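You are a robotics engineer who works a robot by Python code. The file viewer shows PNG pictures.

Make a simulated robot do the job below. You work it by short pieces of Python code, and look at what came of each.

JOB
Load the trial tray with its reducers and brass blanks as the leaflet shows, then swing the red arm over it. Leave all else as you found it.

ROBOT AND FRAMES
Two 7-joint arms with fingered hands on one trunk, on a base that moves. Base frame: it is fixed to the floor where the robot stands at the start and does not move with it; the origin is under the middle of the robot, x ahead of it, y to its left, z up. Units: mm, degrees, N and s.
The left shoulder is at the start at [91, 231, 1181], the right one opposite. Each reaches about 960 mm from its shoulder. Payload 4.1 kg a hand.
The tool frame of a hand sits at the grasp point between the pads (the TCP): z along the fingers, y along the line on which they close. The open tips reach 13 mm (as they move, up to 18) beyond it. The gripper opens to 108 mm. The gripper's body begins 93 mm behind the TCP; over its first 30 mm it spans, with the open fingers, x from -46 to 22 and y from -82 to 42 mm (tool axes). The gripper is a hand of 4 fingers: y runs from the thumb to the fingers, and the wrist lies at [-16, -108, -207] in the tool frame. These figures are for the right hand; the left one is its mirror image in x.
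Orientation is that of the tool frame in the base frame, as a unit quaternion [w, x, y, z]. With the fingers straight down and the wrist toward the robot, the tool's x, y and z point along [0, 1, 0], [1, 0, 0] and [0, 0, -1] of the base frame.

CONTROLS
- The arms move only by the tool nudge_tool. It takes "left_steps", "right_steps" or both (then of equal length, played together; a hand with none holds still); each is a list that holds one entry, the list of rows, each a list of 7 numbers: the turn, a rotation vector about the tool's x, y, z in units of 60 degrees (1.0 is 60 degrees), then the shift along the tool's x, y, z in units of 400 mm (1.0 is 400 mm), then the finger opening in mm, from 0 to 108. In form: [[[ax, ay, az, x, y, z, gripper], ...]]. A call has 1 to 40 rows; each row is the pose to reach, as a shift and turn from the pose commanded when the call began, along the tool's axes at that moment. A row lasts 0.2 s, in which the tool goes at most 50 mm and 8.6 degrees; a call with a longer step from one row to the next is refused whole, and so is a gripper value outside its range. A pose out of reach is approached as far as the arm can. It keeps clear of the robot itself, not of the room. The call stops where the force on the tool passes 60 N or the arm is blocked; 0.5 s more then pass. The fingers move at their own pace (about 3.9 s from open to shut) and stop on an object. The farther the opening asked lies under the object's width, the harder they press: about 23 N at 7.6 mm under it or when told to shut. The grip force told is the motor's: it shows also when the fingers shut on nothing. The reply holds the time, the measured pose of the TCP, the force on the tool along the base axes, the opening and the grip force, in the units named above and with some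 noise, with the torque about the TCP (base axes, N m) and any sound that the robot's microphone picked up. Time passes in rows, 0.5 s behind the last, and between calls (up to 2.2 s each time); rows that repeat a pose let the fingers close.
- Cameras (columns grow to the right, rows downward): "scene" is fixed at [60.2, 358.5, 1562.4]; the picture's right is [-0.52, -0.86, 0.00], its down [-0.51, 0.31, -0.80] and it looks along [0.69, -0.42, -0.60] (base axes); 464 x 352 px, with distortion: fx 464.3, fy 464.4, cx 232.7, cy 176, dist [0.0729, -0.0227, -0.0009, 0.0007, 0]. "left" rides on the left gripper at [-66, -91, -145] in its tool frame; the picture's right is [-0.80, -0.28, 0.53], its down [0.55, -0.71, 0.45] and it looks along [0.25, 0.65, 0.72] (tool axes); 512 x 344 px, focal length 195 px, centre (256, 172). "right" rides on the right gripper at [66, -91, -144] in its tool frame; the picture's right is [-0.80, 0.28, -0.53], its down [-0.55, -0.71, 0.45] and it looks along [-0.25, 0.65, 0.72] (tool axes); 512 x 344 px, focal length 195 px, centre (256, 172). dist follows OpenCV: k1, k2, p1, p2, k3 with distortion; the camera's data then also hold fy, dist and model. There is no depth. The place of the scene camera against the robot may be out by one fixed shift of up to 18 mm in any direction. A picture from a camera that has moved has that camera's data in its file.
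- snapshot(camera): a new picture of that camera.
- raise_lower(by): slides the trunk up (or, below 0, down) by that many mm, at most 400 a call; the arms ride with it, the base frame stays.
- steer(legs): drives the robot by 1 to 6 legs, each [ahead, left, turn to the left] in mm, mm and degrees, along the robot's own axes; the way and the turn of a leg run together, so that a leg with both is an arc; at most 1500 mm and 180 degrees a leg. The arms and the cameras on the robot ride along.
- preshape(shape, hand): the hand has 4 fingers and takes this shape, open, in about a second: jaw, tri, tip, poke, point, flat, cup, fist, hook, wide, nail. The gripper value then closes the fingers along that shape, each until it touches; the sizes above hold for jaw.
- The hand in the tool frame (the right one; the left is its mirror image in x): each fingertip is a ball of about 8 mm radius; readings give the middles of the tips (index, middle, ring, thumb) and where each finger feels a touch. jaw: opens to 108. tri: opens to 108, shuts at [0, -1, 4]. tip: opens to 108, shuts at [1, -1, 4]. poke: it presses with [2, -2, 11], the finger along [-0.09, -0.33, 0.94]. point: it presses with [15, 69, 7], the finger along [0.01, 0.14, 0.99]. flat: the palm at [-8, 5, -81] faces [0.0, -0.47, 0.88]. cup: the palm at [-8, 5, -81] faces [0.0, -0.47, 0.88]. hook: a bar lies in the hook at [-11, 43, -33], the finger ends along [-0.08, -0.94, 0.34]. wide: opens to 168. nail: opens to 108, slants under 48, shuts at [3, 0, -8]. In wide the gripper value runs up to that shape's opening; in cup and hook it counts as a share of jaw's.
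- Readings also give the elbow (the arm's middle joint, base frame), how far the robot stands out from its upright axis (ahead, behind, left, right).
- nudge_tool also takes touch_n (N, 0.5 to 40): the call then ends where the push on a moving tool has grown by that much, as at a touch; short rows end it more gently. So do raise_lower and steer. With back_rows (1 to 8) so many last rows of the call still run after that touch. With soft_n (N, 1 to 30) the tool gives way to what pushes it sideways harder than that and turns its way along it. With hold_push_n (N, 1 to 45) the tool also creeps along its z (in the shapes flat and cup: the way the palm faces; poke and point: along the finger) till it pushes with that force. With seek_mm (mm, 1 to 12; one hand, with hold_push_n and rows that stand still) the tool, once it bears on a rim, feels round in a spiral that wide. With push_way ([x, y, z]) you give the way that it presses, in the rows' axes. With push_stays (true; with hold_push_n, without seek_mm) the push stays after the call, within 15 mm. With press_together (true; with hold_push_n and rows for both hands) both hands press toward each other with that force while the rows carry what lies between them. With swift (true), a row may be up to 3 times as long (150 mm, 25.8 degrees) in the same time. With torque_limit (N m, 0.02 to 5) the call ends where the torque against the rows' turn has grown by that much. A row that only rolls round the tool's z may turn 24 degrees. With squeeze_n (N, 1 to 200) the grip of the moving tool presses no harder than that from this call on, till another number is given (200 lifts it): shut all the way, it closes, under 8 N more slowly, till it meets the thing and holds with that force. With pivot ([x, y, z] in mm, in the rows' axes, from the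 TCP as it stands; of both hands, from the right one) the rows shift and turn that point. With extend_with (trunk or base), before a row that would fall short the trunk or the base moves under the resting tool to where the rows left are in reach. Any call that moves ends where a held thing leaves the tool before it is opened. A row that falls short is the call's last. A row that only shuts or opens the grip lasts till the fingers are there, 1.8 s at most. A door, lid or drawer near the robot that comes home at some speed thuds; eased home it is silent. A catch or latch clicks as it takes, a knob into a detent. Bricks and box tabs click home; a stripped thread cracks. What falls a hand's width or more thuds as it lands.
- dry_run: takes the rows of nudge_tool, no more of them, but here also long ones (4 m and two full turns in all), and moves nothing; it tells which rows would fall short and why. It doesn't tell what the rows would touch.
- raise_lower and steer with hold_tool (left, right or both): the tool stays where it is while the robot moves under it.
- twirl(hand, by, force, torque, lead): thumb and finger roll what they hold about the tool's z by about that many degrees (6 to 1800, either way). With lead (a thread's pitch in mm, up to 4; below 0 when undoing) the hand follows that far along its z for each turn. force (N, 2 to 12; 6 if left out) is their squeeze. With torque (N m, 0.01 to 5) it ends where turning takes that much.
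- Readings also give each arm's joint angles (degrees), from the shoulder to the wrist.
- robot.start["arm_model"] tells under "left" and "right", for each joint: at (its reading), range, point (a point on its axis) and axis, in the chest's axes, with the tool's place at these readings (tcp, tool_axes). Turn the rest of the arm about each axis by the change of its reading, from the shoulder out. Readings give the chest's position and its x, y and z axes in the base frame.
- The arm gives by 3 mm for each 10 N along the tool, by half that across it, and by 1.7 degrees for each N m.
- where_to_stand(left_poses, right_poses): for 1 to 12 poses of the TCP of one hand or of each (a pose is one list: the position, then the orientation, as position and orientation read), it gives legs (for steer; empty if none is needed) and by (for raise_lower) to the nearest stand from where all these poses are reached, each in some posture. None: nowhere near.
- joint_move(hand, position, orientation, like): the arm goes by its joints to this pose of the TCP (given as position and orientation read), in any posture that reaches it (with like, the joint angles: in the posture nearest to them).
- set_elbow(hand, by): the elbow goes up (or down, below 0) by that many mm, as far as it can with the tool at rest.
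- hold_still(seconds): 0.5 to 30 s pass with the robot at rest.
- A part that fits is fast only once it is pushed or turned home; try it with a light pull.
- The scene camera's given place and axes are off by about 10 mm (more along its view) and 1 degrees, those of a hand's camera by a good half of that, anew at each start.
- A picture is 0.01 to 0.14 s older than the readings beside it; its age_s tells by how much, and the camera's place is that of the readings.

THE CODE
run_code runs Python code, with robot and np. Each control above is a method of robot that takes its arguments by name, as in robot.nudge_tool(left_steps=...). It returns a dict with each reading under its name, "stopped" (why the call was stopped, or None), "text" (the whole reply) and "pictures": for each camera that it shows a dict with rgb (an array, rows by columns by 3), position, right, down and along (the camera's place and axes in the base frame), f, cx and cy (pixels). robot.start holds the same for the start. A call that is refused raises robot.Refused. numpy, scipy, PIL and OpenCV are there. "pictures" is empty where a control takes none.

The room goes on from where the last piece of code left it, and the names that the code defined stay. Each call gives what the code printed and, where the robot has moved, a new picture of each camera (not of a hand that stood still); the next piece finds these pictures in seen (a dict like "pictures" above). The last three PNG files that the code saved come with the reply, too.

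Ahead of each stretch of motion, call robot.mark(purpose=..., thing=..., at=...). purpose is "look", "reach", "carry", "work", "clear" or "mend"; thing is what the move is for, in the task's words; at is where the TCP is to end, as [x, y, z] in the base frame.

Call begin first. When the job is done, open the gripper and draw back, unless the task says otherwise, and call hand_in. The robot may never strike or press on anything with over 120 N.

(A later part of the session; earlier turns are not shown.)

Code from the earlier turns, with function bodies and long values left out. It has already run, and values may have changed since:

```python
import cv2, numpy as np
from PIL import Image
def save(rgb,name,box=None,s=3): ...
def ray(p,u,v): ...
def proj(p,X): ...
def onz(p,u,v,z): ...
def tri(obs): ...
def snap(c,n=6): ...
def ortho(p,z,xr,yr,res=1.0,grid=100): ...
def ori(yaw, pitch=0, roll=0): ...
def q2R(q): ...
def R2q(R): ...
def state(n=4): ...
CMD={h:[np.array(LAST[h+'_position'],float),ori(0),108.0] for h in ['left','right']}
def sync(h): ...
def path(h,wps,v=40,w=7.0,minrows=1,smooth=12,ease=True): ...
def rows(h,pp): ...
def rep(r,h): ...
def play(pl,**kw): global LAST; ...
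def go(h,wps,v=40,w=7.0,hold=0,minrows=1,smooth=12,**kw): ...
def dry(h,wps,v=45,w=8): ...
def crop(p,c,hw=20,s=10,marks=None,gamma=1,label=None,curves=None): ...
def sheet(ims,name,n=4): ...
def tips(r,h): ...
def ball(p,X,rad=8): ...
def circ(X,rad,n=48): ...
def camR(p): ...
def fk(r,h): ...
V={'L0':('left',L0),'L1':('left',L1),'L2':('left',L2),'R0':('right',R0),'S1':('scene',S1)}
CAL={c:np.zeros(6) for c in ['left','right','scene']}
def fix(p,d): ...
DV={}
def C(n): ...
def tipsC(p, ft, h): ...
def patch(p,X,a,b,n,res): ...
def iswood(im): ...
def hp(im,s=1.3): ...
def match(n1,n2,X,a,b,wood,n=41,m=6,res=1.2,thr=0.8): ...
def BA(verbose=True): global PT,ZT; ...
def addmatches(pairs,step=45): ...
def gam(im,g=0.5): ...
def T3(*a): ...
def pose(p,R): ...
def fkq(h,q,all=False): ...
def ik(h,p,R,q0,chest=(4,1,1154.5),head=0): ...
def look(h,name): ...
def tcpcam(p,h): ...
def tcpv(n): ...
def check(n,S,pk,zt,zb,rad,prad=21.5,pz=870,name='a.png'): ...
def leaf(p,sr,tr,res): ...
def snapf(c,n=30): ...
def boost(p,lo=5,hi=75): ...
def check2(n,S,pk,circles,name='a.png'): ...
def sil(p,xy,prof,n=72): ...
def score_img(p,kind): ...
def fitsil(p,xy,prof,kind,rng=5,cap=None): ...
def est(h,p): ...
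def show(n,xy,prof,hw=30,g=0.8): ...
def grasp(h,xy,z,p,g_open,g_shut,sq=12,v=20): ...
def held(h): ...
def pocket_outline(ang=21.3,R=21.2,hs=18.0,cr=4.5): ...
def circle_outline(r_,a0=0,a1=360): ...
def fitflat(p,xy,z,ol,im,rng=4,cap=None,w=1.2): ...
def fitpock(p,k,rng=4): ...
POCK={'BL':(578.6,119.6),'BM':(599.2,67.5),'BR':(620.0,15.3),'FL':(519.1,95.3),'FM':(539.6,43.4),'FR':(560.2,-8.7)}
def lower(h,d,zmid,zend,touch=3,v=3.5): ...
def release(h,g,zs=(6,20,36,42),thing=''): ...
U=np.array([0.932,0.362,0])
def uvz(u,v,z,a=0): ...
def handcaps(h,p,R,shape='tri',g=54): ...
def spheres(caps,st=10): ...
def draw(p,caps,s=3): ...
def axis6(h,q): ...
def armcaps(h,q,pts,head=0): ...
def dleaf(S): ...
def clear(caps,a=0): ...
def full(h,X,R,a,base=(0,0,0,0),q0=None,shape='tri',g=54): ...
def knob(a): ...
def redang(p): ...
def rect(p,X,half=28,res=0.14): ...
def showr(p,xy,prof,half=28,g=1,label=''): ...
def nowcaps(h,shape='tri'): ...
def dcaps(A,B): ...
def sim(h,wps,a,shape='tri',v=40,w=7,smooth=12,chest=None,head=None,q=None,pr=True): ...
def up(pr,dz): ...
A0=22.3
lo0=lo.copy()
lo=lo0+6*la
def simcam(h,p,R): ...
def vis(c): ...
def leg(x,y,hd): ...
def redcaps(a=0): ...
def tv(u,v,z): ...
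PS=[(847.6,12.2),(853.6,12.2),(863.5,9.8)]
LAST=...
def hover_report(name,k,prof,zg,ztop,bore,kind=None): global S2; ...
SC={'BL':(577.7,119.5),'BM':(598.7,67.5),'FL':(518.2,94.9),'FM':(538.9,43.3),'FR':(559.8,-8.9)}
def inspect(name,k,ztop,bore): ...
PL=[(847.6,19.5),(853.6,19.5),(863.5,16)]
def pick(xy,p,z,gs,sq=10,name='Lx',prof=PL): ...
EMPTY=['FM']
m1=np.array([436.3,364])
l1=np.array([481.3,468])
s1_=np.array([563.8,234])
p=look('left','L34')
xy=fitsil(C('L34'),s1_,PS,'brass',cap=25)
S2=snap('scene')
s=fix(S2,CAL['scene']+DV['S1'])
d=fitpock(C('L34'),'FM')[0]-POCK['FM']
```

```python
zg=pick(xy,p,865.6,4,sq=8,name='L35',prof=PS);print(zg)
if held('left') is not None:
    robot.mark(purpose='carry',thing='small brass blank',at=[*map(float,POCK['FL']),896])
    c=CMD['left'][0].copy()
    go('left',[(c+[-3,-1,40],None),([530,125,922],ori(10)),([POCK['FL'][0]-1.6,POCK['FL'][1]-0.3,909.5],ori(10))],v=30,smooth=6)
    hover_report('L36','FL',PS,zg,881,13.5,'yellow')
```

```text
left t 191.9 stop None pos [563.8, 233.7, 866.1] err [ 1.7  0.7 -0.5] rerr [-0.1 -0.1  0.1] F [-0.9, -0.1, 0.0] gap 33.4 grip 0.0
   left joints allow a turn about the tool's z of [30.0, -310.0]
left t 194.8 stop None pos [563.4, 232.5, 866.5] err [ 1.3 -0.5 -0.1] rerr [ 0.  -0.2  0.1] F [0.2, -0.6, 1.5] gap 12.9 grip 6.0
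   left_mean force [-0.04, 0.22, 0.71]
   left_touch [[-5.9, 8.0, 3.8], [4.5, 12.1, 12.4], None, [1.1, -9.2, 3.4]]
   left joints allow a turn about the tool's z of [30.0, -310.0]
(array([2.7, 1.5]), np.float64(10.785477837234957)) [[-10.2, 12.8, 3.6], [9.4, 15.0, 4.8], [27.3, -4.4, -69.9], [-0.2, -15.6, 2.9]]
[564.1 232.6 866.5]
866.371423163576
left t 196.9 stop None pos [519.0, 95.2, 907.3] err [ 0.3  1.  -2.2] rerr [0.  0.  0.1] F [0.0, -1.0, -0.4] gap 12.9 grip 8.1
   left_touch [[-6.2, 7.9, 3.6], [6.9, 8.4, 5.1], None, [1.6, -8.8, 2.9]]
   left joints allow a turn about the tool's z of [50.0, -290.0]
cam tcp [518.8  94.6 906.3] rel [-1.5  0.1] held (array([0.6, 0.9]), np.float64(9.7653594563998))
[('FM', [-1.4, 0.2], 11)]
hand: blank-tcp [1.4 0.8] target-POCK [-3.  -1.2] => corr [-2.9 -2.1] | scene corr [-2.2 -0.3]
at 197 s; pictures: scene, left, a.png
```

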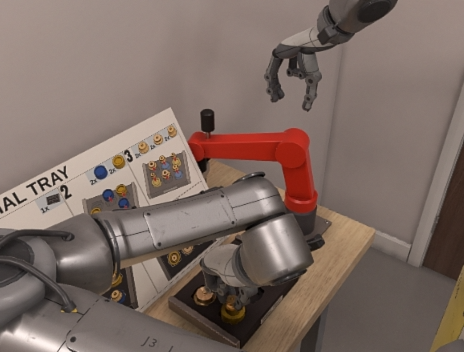

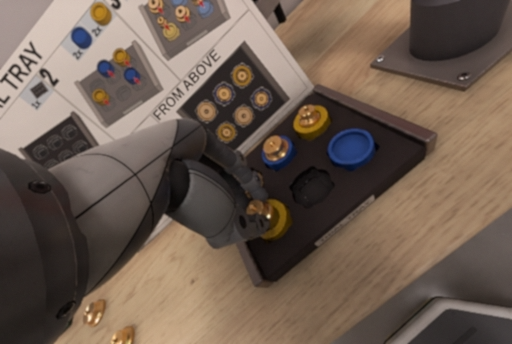

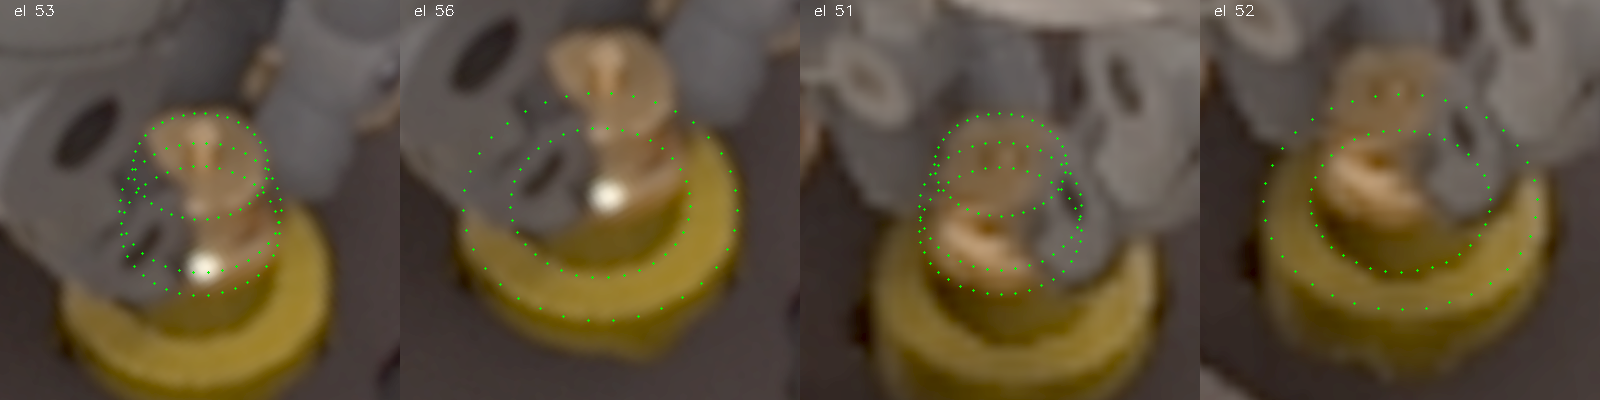

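```python
r=lower('left',[-2.7,-1.5],906,898,v=3)
if not r['stopped'] and r['left_contact_force'][2]<1.8:
    release('left',30,thing='small brass blank')
inspect('L37','FL',881,13.5)
```

```text
left t 198.9 stop stopped in row 6 (left hand): the force on the tool changed by as much as was asked; the commanded pose now lies on the row's line, as far along as the tool got pos [518.5, 92.6, 897.3] err [ 2.5 -0.1 -0.7] rerr [0.  0.  0.1] F [0.7, -0.3, 1.0] gap 13.0 grip 8.3
   left_touch [[-6.6, 7.9, 4.1], [7.8, 9.8, 5.0], None, [0.3, -8.1, 2.7]]
   left joints allow a turn about the tool's z of [60.0, -290.0]
   stopped in row 6 (left hand) the force on the tool changed by as much as was asked; the commanded pose now lies on the row's line, as far along as the tool got
[518.3  93.4 898.4] (array([1.5, 1.9]), np.float64(10.085474647979396))
at 199 s; pictures: scene, left, a.png
```

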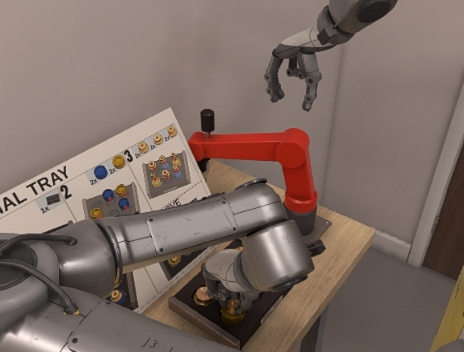

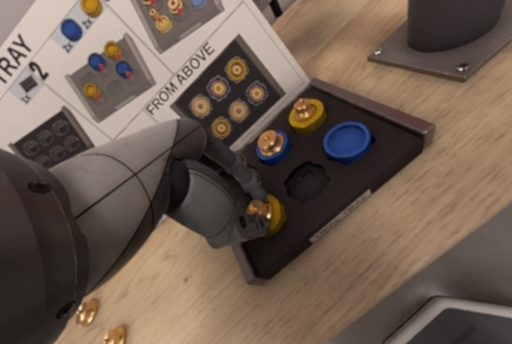

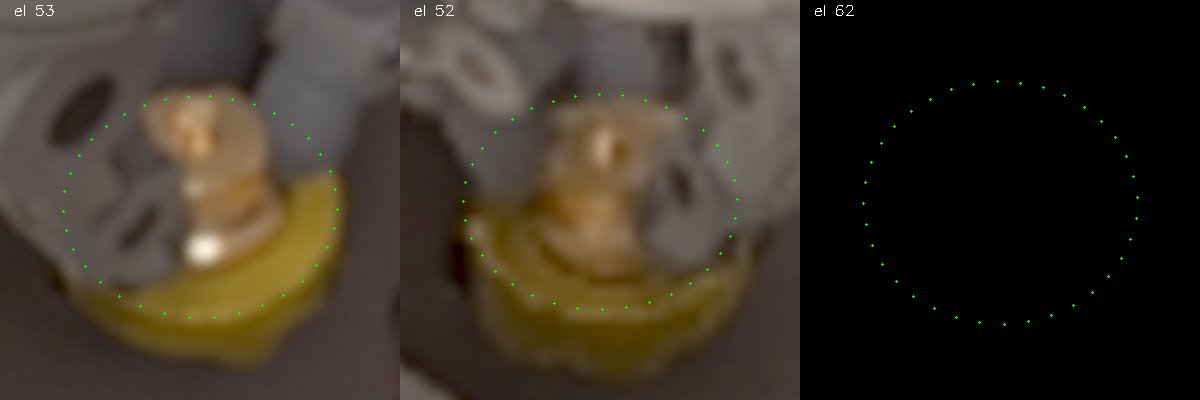

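```python
CMD['left'][0][2]=897.8
r=lower('left',[-1.3,0.2],898,895.3,v=1.2)
if not r['stopped'] and r['left_contact_force'][2]<1.8:
    release('left',30,thing='small brass blank')
inspect('L37','FL',881,13.5)
```

```text
left t 200.4 stop stopped in row 5 (left hand): the force on the tool changed by as much as was asked; the commanded pose now lies on the row's line, as far along as the tool got pos [516.1, 94.0, 897.9] err [1.4 1.1 2.6] rerr [-0.1 -0.1  0.1] F [1.6, 0.5, 0.7] gap 13.5 grip 8.4
   left_touch [[-6.8, 8.0, 3.6], [7.2, 9.9, 6.2], None, [0.6, -7.9, 2.8]]
   left joints allow a turn about the tool's z of [60.0, -290.0]
   stopped in row 5 (left hand) the force on the tool changed by as much as was asked; the commanded pose now lies on the row's line, as far along as the tool got
[517.1  94.1 897.5] (array([1.1, 2. ]), np.float64(9.938038364631979))
at 200 s; pictures: scene, a.png
```

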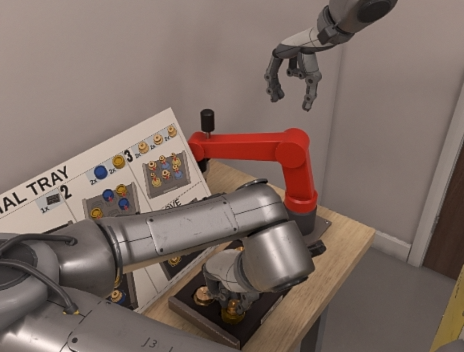

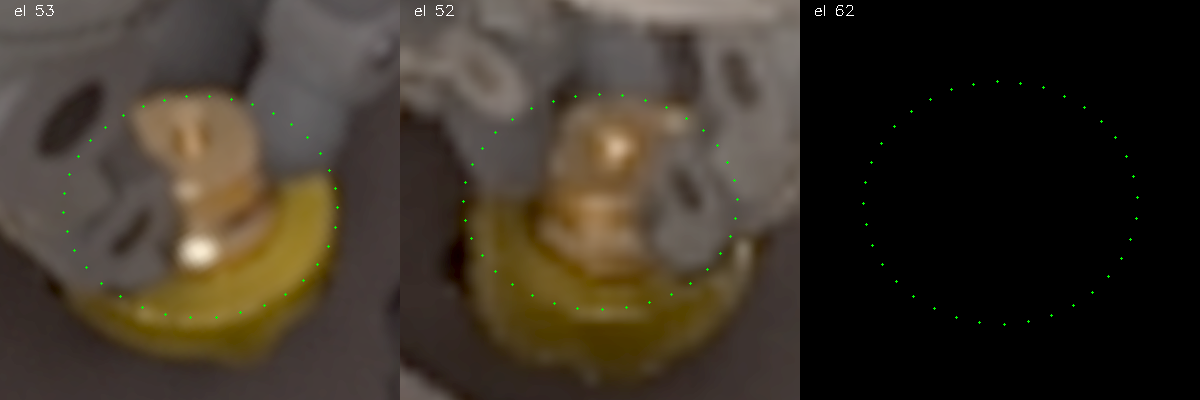

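```python
c,R,_=CMD['left'];robot.mark(purpose='clear',thing='small brass blank',at=(c+[0,0,42]).tolist())
play({'left':[(c+[0.3,0,0.7],R,30)]+[(c+[0,0,z],R,30) for z in (6,20,36,42)]})
inspect('L38','FL',881,13.5)
```

```text
left t 202.7 stop None pos [515.2, 92.3, 938.0] err [ 0.5 -0.6 -1.9] rerr [ 0.  -0.2  0.1] F [0.8, 0.2, 0.3] gap 30.8 grip 0.1
   left joints allow a turn about the tool's z of [60.0, -290.0]
[515.   92.5 938.9] None
at 203 s; pictures: scene, left, a.png
```

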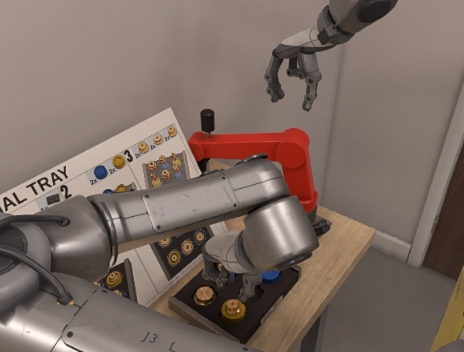

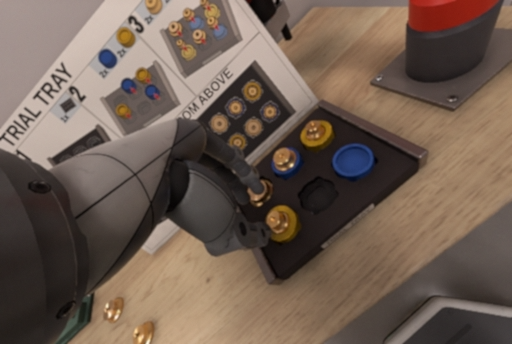

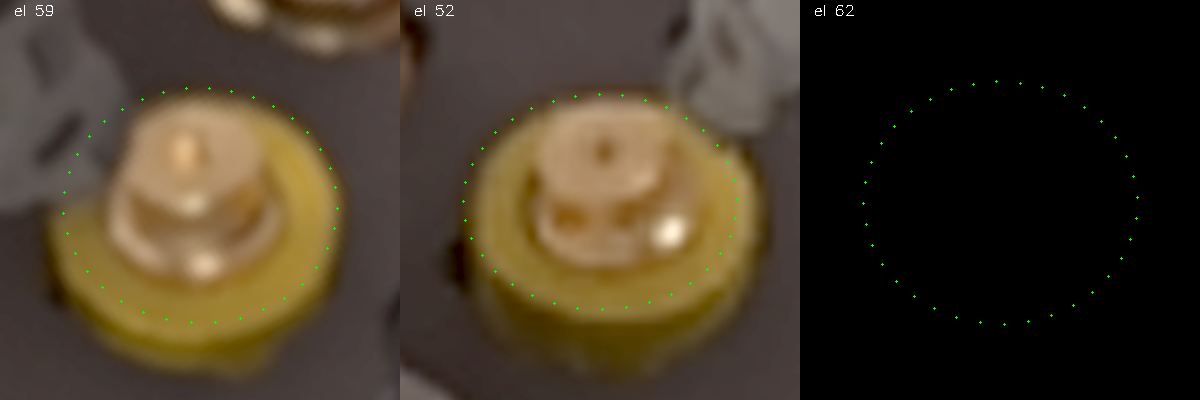

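```python
A=fix(snapf('left',12),CAL['left']);B=fix(snapf('scene',12),CAL['scene']+DV['S1']);Rr=fix(snapf('right',12),CAL['right'])
def reg(p,k='FM'):
    d,sc=fitpock(p,k,6);q=dict(p);q['position']=p['position']+np.r_[np.array(POCK[k])-d,0];print(np.array(POCK[k])-d,round(sc));return q
A,B=reg(A),reg(B)
sheet([crop(p,proj(p,[*POCK[k],884]),hw,200//hw*1,gamma=0.8,label=k) for p,hw in ((A,20),(B,14),(Rr,20)) for k in ('FL','BR','BM','BL') if True][:4],'a.png',4)
sheet([crop(B,proj(B,[*POCK[k],884]),15,13,gamma=0.8,label=k) for k in ('FL','BR','BM','BL')],'b.png',4)
im=[gam(leaf(C(n),(225+0,405),(15,135),0.125),0.8) for n in ('L1',)][0]
lo_=lo;lo=lo0;Image.fromarray(gam(leaf(C('L1'),(245,385),(30,120),0.1),0.8)).save('c.png');lo=lo_
```

```text
[0.8 0.2] 11
[1.2 1. ] 6
at 203 s; pictures: a.png, b.png, c.png
```

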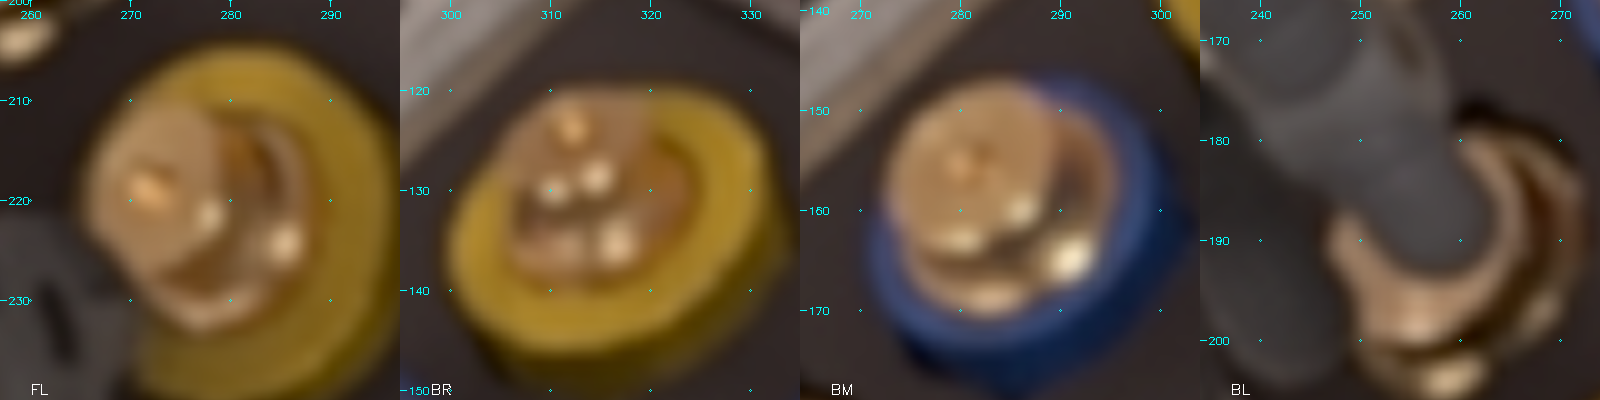

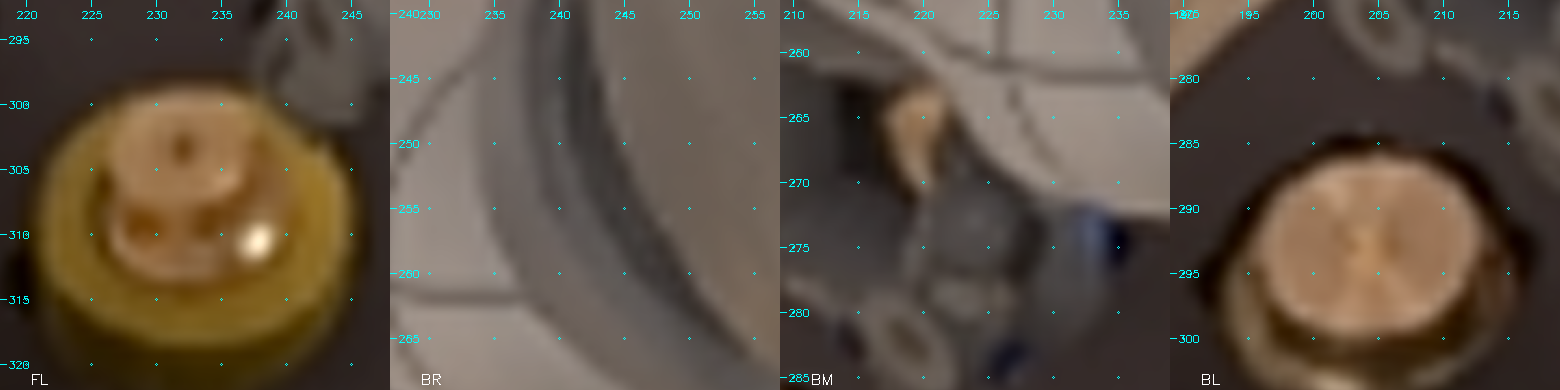

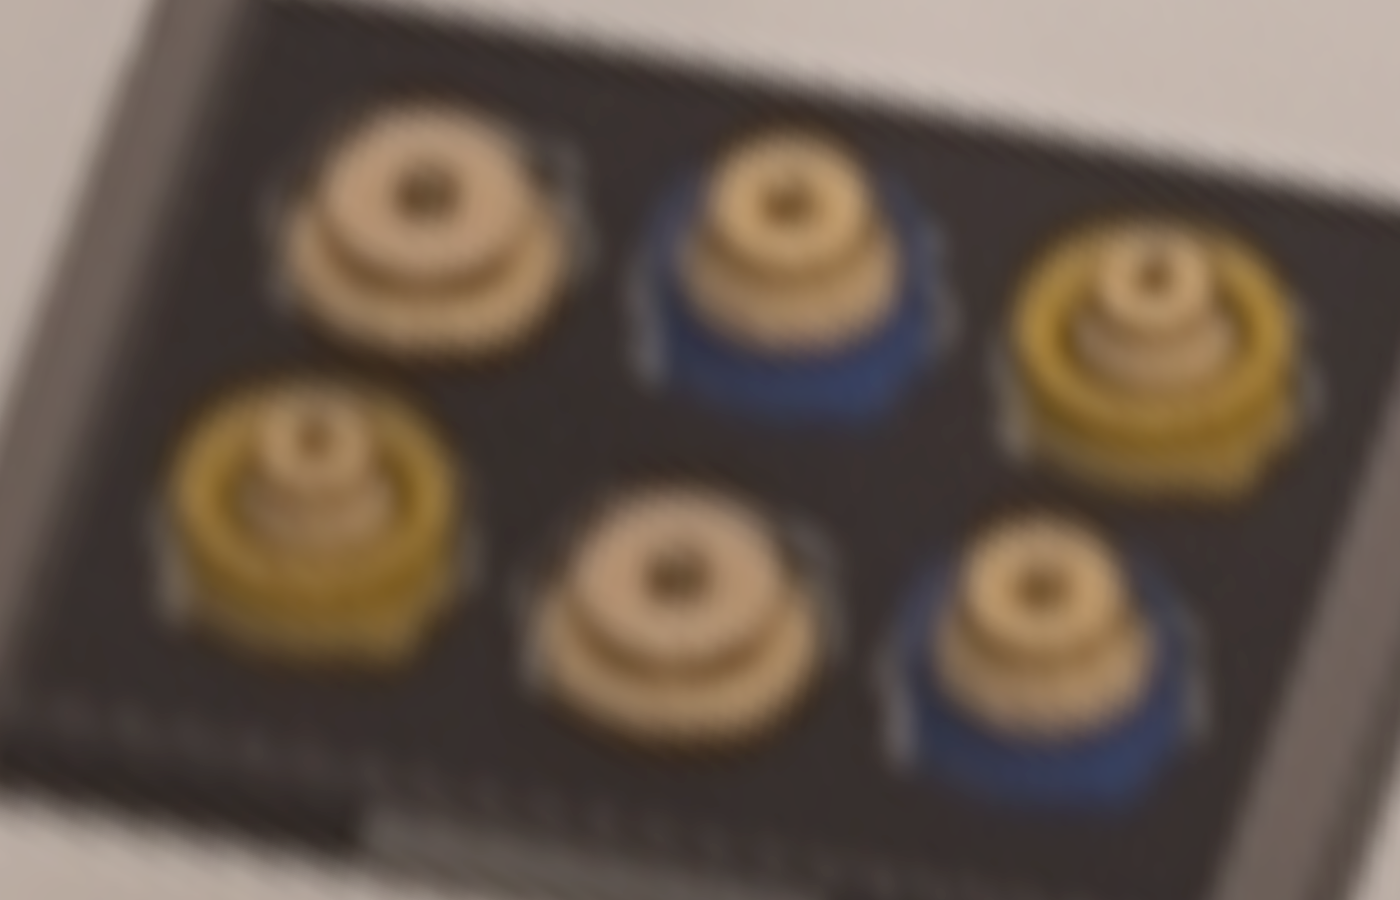

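```python
print('FL top',tri([(A,272.4,218.7),(B,231.8,303.3)]),'ring',tri([(A,280,222.5),(B,233,308.8)]))
def ringfit(p,k,z,kind,r_=20.5): return fitflat(p,POCK[k],z,circle_outline(r_),score_img(p,'bright'),6,cap=25,w=1.0)[0]
for z in (878,880,882,884): print(z,ringfit(A,'FL',z,'y'),ringfit(B,'FL',z,'y'))
sheet([crop(p,proj(p,[*POCK[k],884]),20,10,gamma=0.8,label=k) for p,k in ((Rr,'BR'),(C('L27'),'BR'),(C('L33'),'BR'),(C('R14'),'BR'),(Rr,'BM'),(C('L33'),'BM'),(C('L32'),'BR'),(C('L32'),'BM'))],'a.png',4)
sheet([showr(C(n),s1_,PS,22,0.8,n) for n in ('R8','R13','L7','L23')]+[showr(C(n),POCK[k],[(882,20.5),(882,13.5),(876.5,13.5)],26,0.8,n) for n,k in (('L15','BR'),('L20','BR'),('R4','BR'),('L12','BR'))],'b.png',4)
```

```text
FL top (array([520.3,  95.8, 894.1]), array([0.3, 0.3])) ring (array([519.3,  93.9, 879. ]), array([0.4, 0.4]))
878 [519.7  94.3] [520.7  93.9]
880 [518.9  93.7] [519.3  94.7]
882 [518.1  92.9] [518.1  95.5]
884 [517.5  91.9] [516.7  96.3]
at 203 s; pictures: a.png, b.png
```

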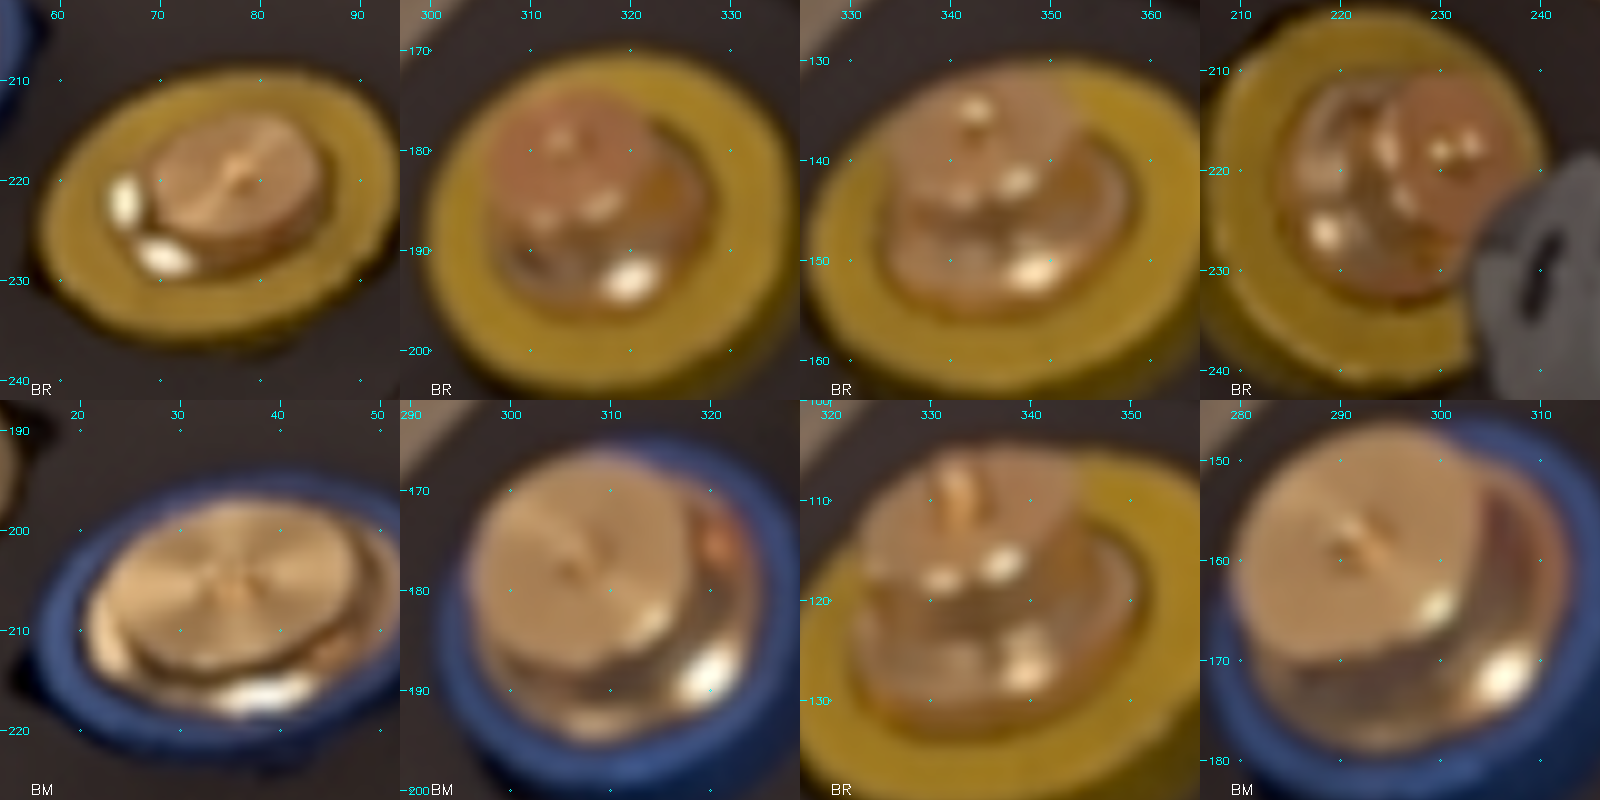

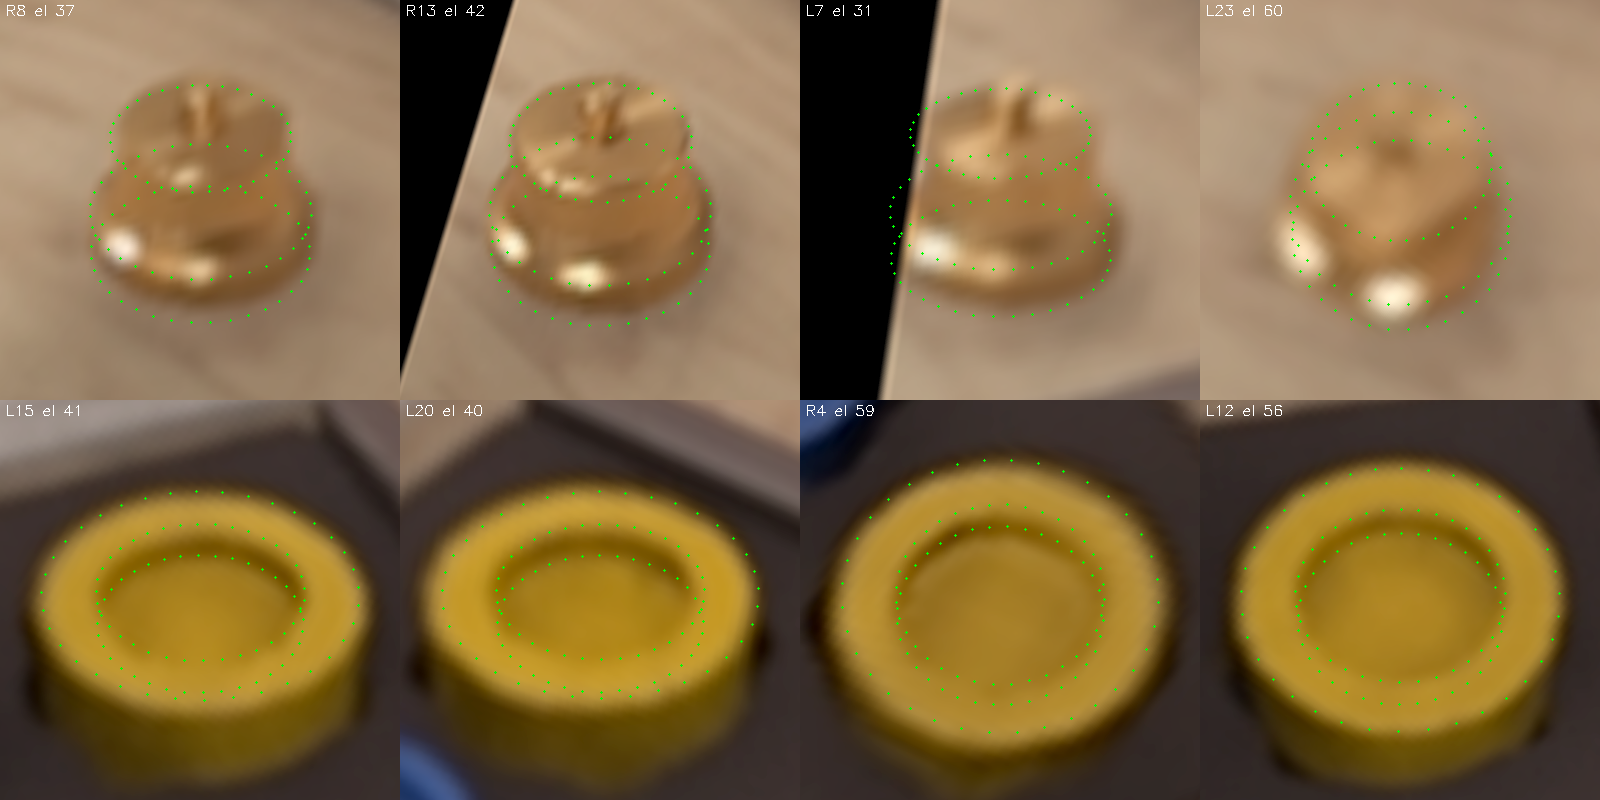

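```python
def rimc(p,k,z=880): return ringfit(p,k,z,'')
ims=[]
for k,r_,views in [('FL',9.9,[A,B]),('BR',9.9,[Rr,C('L33'),C('R14'),A]),('BM',12.6,[Rr,A])]:
    for p in views:
        c=rimc(p,k);ims.append(showr(p,c,[(880,20.5),(892.5,r_)],25,0.9,k))
sheet(ims,'a.png',4)
```

```text
at 203 s; pictures: a.png
```

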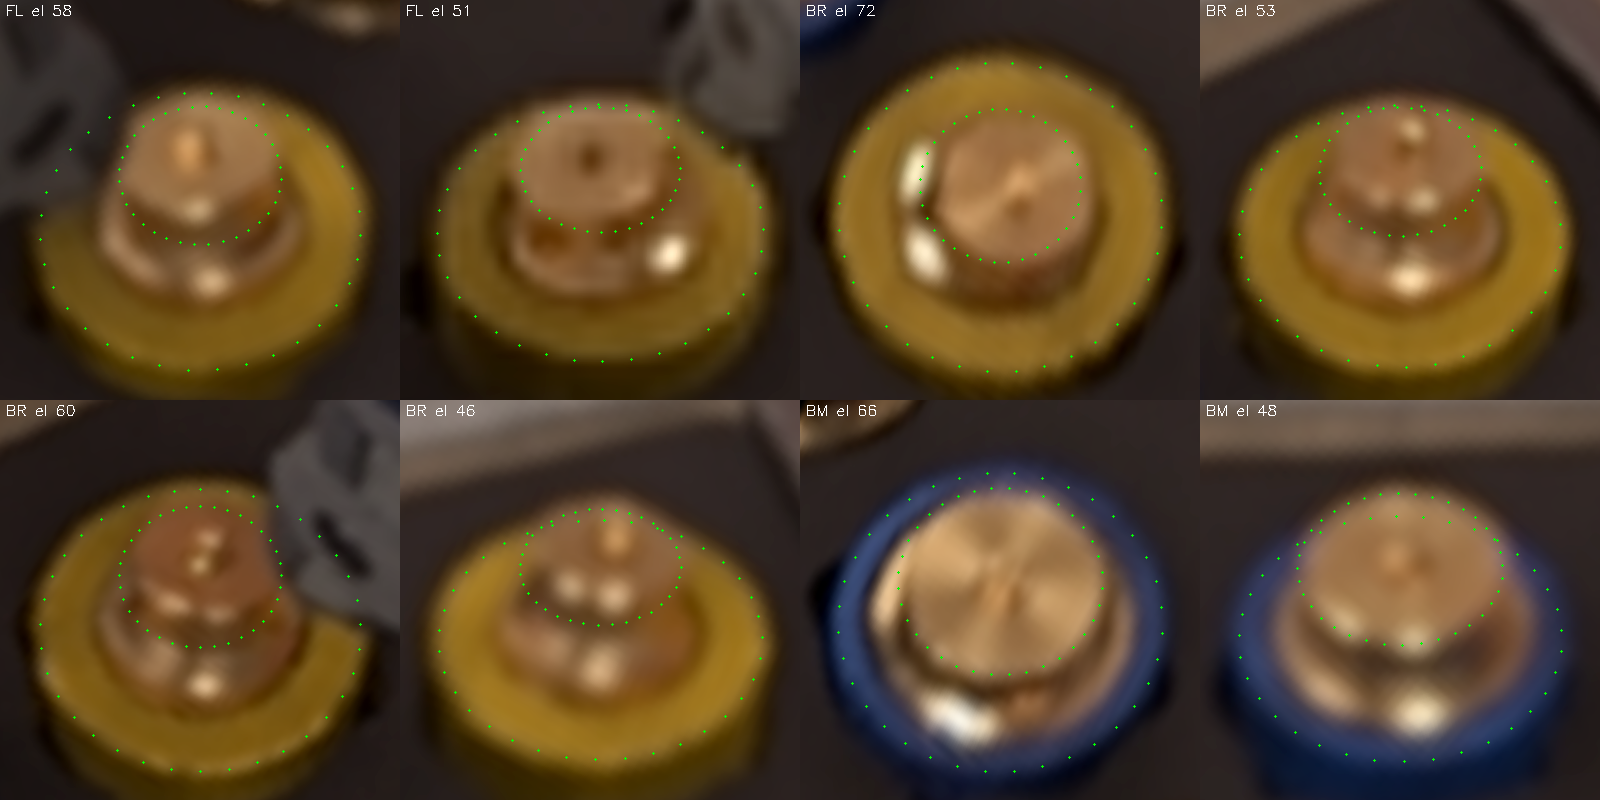

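```python
def nudge(k,ctr,yaw,az,dist,z=896.3,g=30,thing='small brass blank',pre=[]):
    Rn=ori(yaw);e=(np.array(LAST['left_position'])+tcpcam(snap('left',1),'left')[0])/2-CMD['left'][0]
    c0_=np.array([*ctr,z])-e*[0.7,0.7,1]+Rn.apply([-1,0,0]);d=ori(az).apply([0,1,0])
    assert 'every row' in robot.dry_run(left_steps=[rows('left',path('left',pre+[(c0_+[0,0,14],Rn,g),(c0_,Rn)]))])['text']
    robot.mark(purpose='mend',thing=thing,at=(c0_+dist*d).tolist())
    go('left',pre+[(c0_+[0,0,15],Rn,g)],v=30,smooth=5)
    e2=(np.array(LAST['left_position'])+tcpcam(snap('left',1),'left')[0])/2-CMD['left'][0]
    c0_=np.array([*ctr,z])-(e+2*e2)/3+Rn.apply([-1,0,0])
    return go('left',[(c0_,Rn),(c0_+dist*d,Rn)],v=3,smooth=0,touch_n=2.5)
def level(ks,name='a.png'):
    P_=[fix(snapf('left',8),CAL['left']),fix(snapf('scene',8),CAL['scene']+DV['S1']),fix(snapf('right',8),CAL['right'])];ims=[]
    for k in ks:
        for p in P_:
            if k in ('BL','FM'): ims.append(showr(p,POCK[k],[(870,21.2),(877.5,16)],25,0.9,k))
            else: ims.append(showr(p,rimc(p,k),[(880,20.5),(892.5,9.9 if k in ('FL','BR') else 12.6)],25,0.9,k))
    sheet(ims,name,3)
r=nudge('FL',(519.6,94.8),40,50,7.0);print(LAST['left_fingertips'])
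level(['FL','BR'])
```

```text
left t 204.4 stop None pos [519.9, 95.8, 914.2] err [-0.1  1.4  1.5] rerr [0.  0.  0.2] F [0.5, 0.4, -0.3] gap 30.8 grip 0.1
   left joints allow a turn about the tool's z of [80.0, -260.0]
left t 206.7 stop None pos [525.8, 99.5, 895.5] err [ 1.5  0.6 -0.6] rerr [ 0.2  0.1 -0.1] F [0.0, -0.4, 0.6] gap 30.7 grip 0.0
   left_touch [None, None, None, [0.3, -16.3, 2.8]]
   left joints allow a turn about the tool's z of [80.0, -260.0]
[[-8.6, 23.2, 3.9], [9.7, 22.9, 3.8], [27.3, -7.5, -60.2], [0.6, -23.7, 2.9]]
at 207 s; pictures: scene, left, a.png
```

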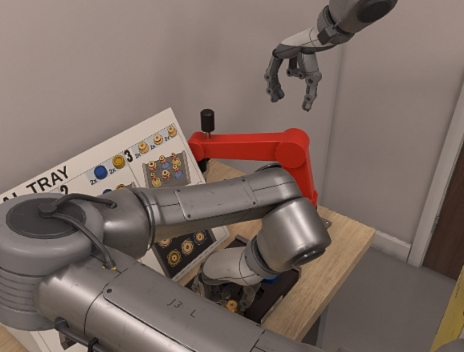

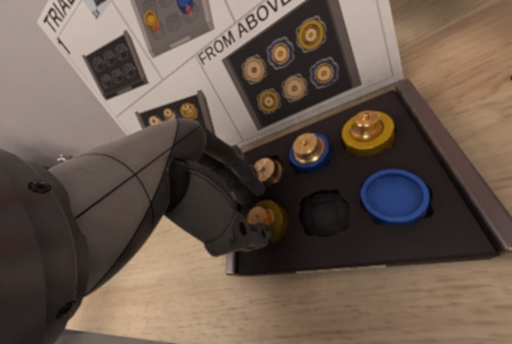

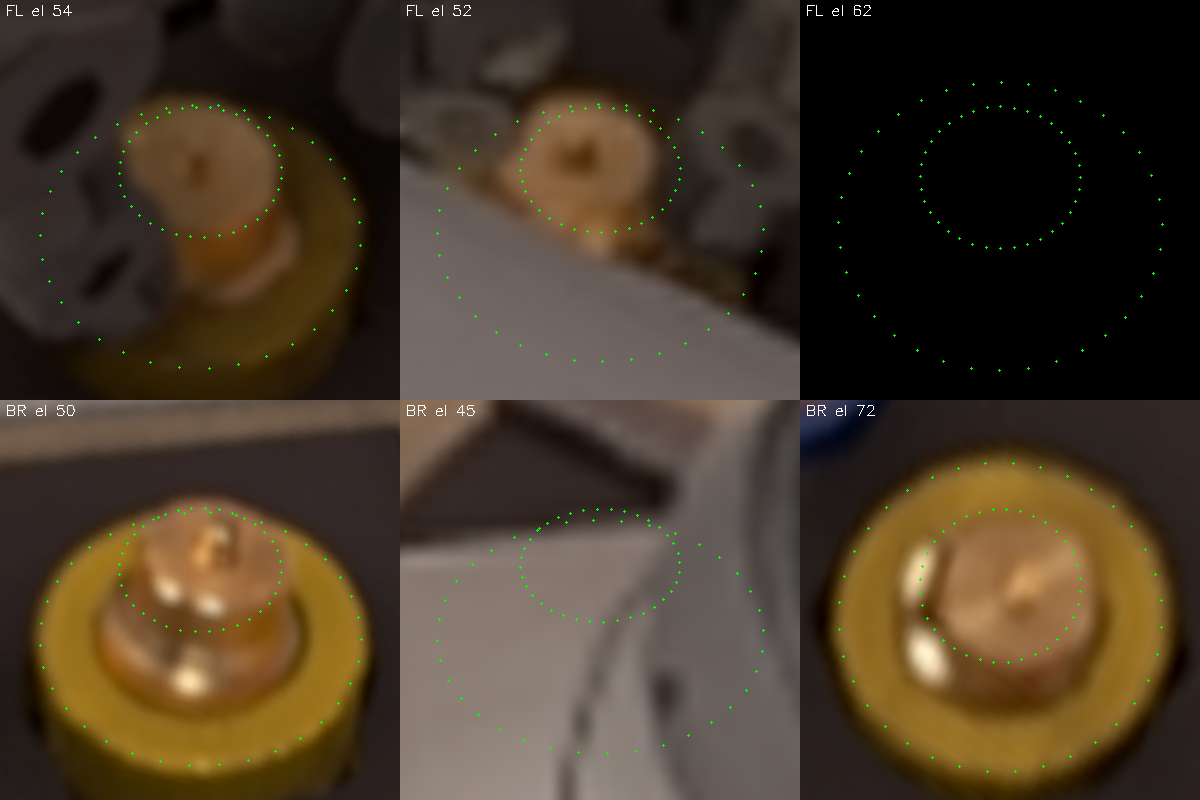

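```python
c,R,_=CMD['left'];f=R.apply([0,1,0])
ctr=np.array(POCK['BR'])+[1.2,-0.4];print(ctr,rimc(A,'BR'))
play({'left':[(c-3*f+[0,0,1],R,30),(c-4*f+[0,0,12],R,30),(c-3*f+[0,0,24],R,30)]})
level(['FL'],'b.png')
r=nudge('BR',ctr,-12,-15,6.8,pre=[([600,28,922],ori(-10),30)])
level(['FL','BR'])
```

```text
[621.6  13.2] [620.6  14.4]
left t 207.9 stop None pos [523.0, 96.5, 919.9] err [ 1.  -0.4 -0.2] rerr [ 0.   0.1 -0.1] F [-1.1, -0.1, -0.9] gap 31.1 grip 0.1
   left joints allow a turn about the tool's z of [80.0, -260.0]
left t 210.4 stop None pos [621.7, 13.0, 912.5] err [1.1 0.7 0.8] rerr [0.4 0.  0.1] F [0.6, 0.4, 0.1] gap 31.1 grip 0.0
   left joints allow a turn about the tool's z of [30.0, -310.0]
left t 212.4 stop None pos [628.4, 11.3, 895.5] err [ 1.6  0.9 -0.7] rerr [ 0.3 -0.   0.1] F [-0.6, -0.6, 0.5] gap 31.1 grip 0.0
   left_touch [None, None, None, [0.9, -16.5, 2.9]]
   left joints allow a turn about the tool's z of [30.0, -310.0]
at 212 s; pictures: scene, left, b.png, a.png
```

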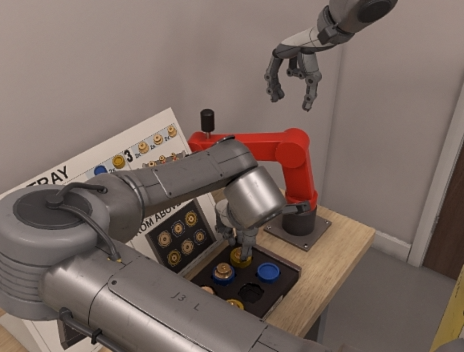

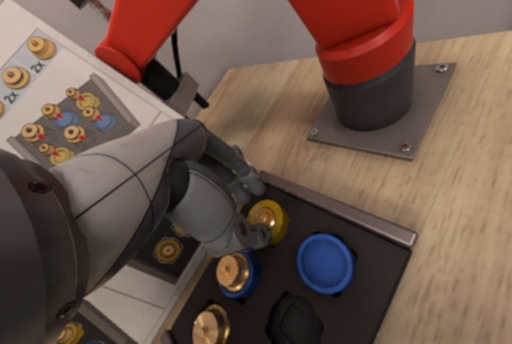

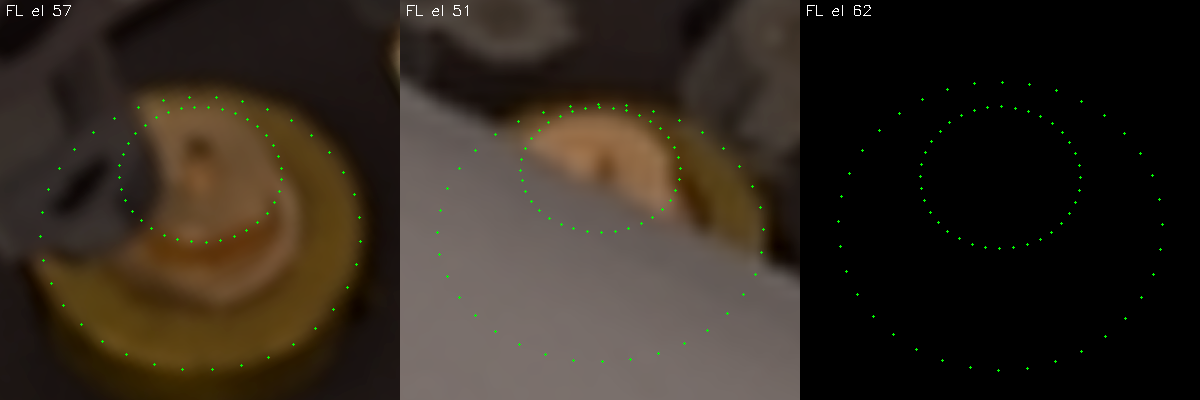

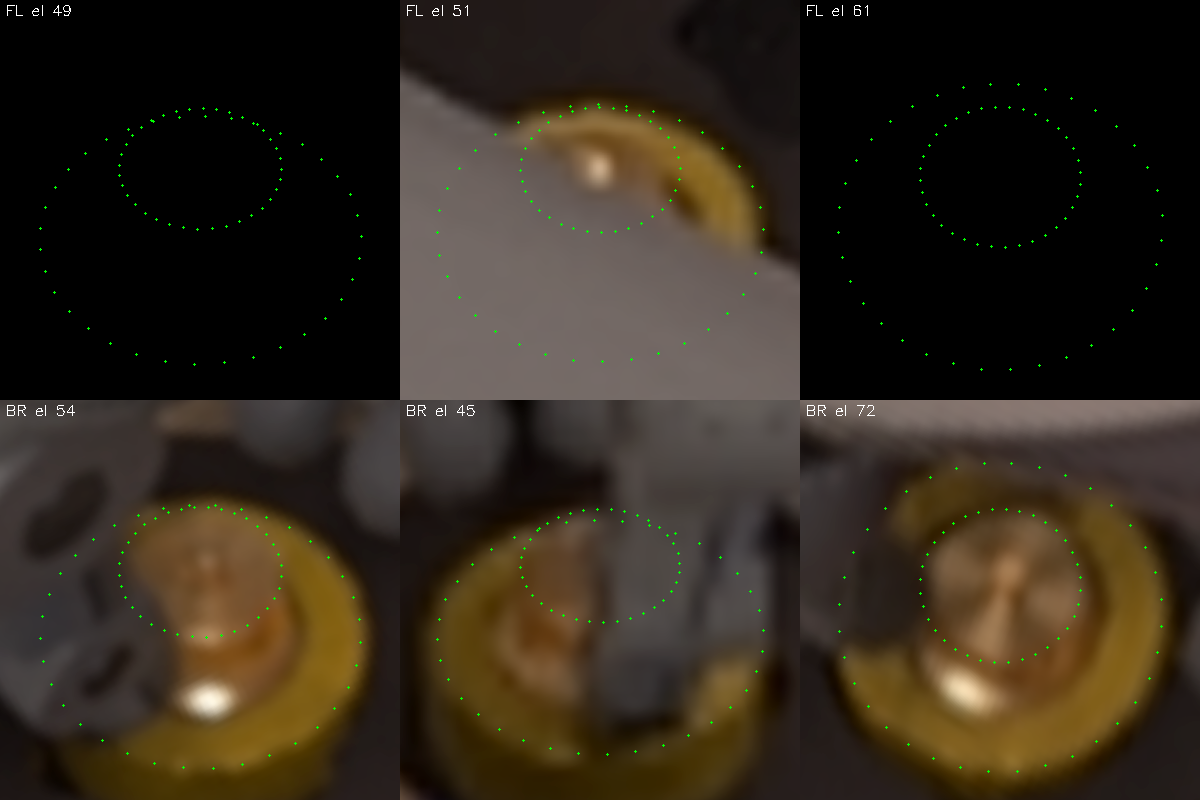

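```python
c,R,_=CMD['left'];f=R.apply([0,1,0]);Rp=ori(28,2,2)
w=[(c-4*f+[0,0,3],None,32),(c-5*f+[0,0,30],None),([575,90,938],ori(-3),46),([495,330,935],Rp),([*l1,912],Rp),([*l1,890],Rp)]
pp=[(c-3*f+[0,0,1.5],R,32)]+path('left',w,smooth=6)
if 'every row' in robot.dry_run(left_steps=[rows('left',pp)])['text']:
    robot.mark(purpose='reach',thing='large brass blank',at=[*l1,866])
    play({'left':pp})
    p=look('left','L39');xy=fitsil(C('L39'),l1,PL,'brass',cap=25);print(xy,tcpcam(p,'left')[0],LAST['left_joint angles'])
    s=fix(snapf('scene',8),CAL['scene']+DV['S1']);rc=fix(snapf('right',8),CAL['right'])
    print([(k,fitpock(s,k)[0]-SC[k]) for k in EMPTY],rimc(s,'FR'))
    sheet([showr(C('L39'),xy,PL,g=0.7,half=30)]+[showr(q,rimc(q,k),[(880,20.5),(892.5,9.9)],25,0.9,k) for q,k in ((s,'FL'),(s,'BR'),(rc,'BR'))],'a.png',4)
```

```text
left t 216.8 stop None pos [480.4, 469.4, 890.4] err [-0.9  1.4  0.4] rerr [-0.3 -0.2  0.2] F [-0.3, 0.2, -0.4] gap 44.9 grip 0.0
   left joints allow a turn about the tool's z of [20.0, -320.0]
[482.9 467.8] [482.3 469.5 888.9] [85.9, 86.8, -98.5, 116.9, -125.5, 46.7, -110.6]
[('FM', array([-0.1, -0.1]))] [559.4  -9.2]
at 217 s; pictures: scene, left, a.png
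```

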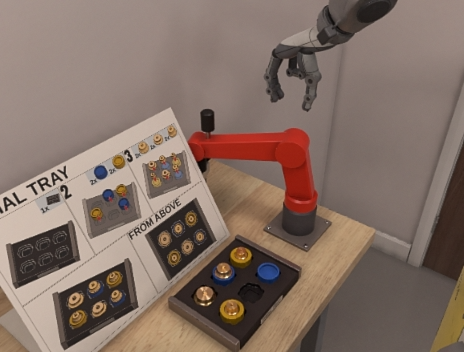

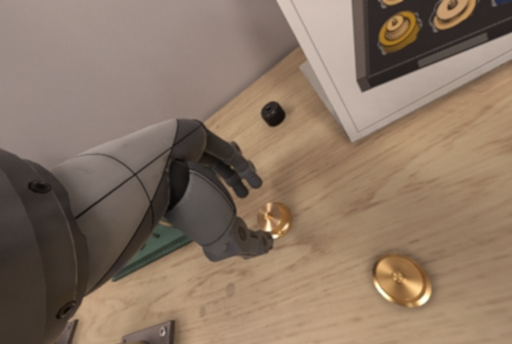

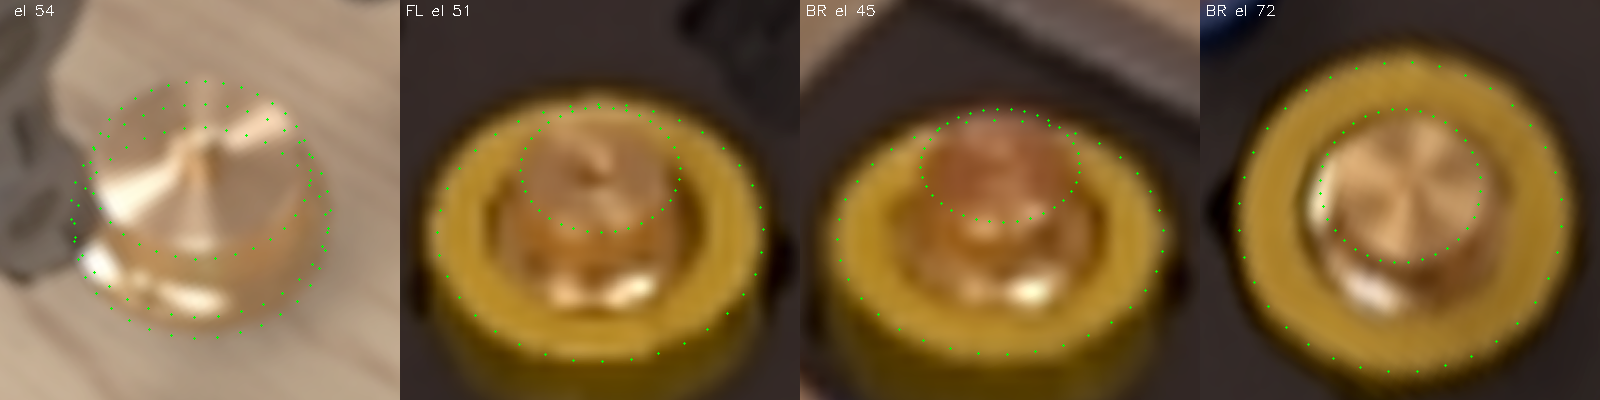

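```python
zg=pick(xy,p,866.2,16,name='L40');print(zg)
import shutil;shutil.copy('a.png','b.png')
if held('left') is not None:
    robot.mark(purpose='carry',thing='large brass blank',at=[*map(float,POCK['FM']),886])
    c=CMD['left'][0].copy();Rq=ori(12,2,2)
    pp=[(c+[0,0,6],Rp,16)]+path('left',[(c+[0,0,50],None),([485,300,935],ori(20,2,2)),([533,58,926],Rq),([POCK['FM'][0]-2.8,POCK['FM'][1]-1.2,899.5],Rq)],smooth=7)
    play({'left':pp})
    hover_report('L41','FM',PL,zg,870,21.2)
    rc=fix(snapf('right',8),CAL['right']);t=est('left',V['L41'][1]);xr=fitsil(rc,t[:2],up(PL,t[2]-zg),'brass',6,cap=30);print(xr,fitpock(rc,'FM',6))
```

```text
left t 218.5 stop None pos [481.6, 466.2, 866.9] err [-0.3 -0.1  0.4] rerr [-0.3 -0.2  0.2] F [0.3, 0.0, -0.8] gap 44.9 grip 0.0
   left joints allow a turn about the tool's z of [20.0, -320.0]
left t 220.0 stop None pos [481.6, 466.3, 866.8] err [-0.3  0.   0.3] rerr [-0.3 -0.2  0.2] F [0.5, -0.2, -0.2] gap 28.4 grip 9.8
   left_mean force [-0.13, 0.24, 0.24]
   left_touch [[-6.1, 15.1, 2.8], [5.8, 16.5, 6.4], None, [0.9, -13.6, 3.3]]
   left joints allow a turn about the tool's z of [20.0, -320.0]
(array([1.5, 1.8]), np.float64(15.362530659706938)) [[-8.3, 20.4, 4.2], [8.6, 20.9, 4.2], [26.6, -7.1, -66.8], [0.7, -20.5, 2.2]]
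[481.1 466.9 866.2]
866.626699348166
left t 224.3 stop None pos [538.6, 43.4, 899.5] err [1.1 2.1 0. ] rerr [-0.2 -0.2  0.1] F [-0.5, 1.0, -1.6] gap 25.9 grip 10.1
   left_touch [[-5.5, 15.2, 3.9], [6.2, 15.1, 4.9], None, [-0.2, -14.2, 3.1]]
   left joints allow a turn about the tool's z of [60.0, -280.0]
cam tcp [538.5  41.5 898.2] rel [-1.8 -1. ] held (array([0.2, 1.1]), np.float64(15.261199431451839))
[('FM', [-0.2, -1.6], 5)]
hand: blank-tcp [3.8 1. ] target-POCK [-0.2 -1.6] => corr [-2.2 -1.6] | scene corr [-0.7 -2.3]
[544.2  46.9] (array([540.1,  41.1]), np.float64(6.051776546062552))
at 224 s; pictures: scene, left, b.png, a.png
```

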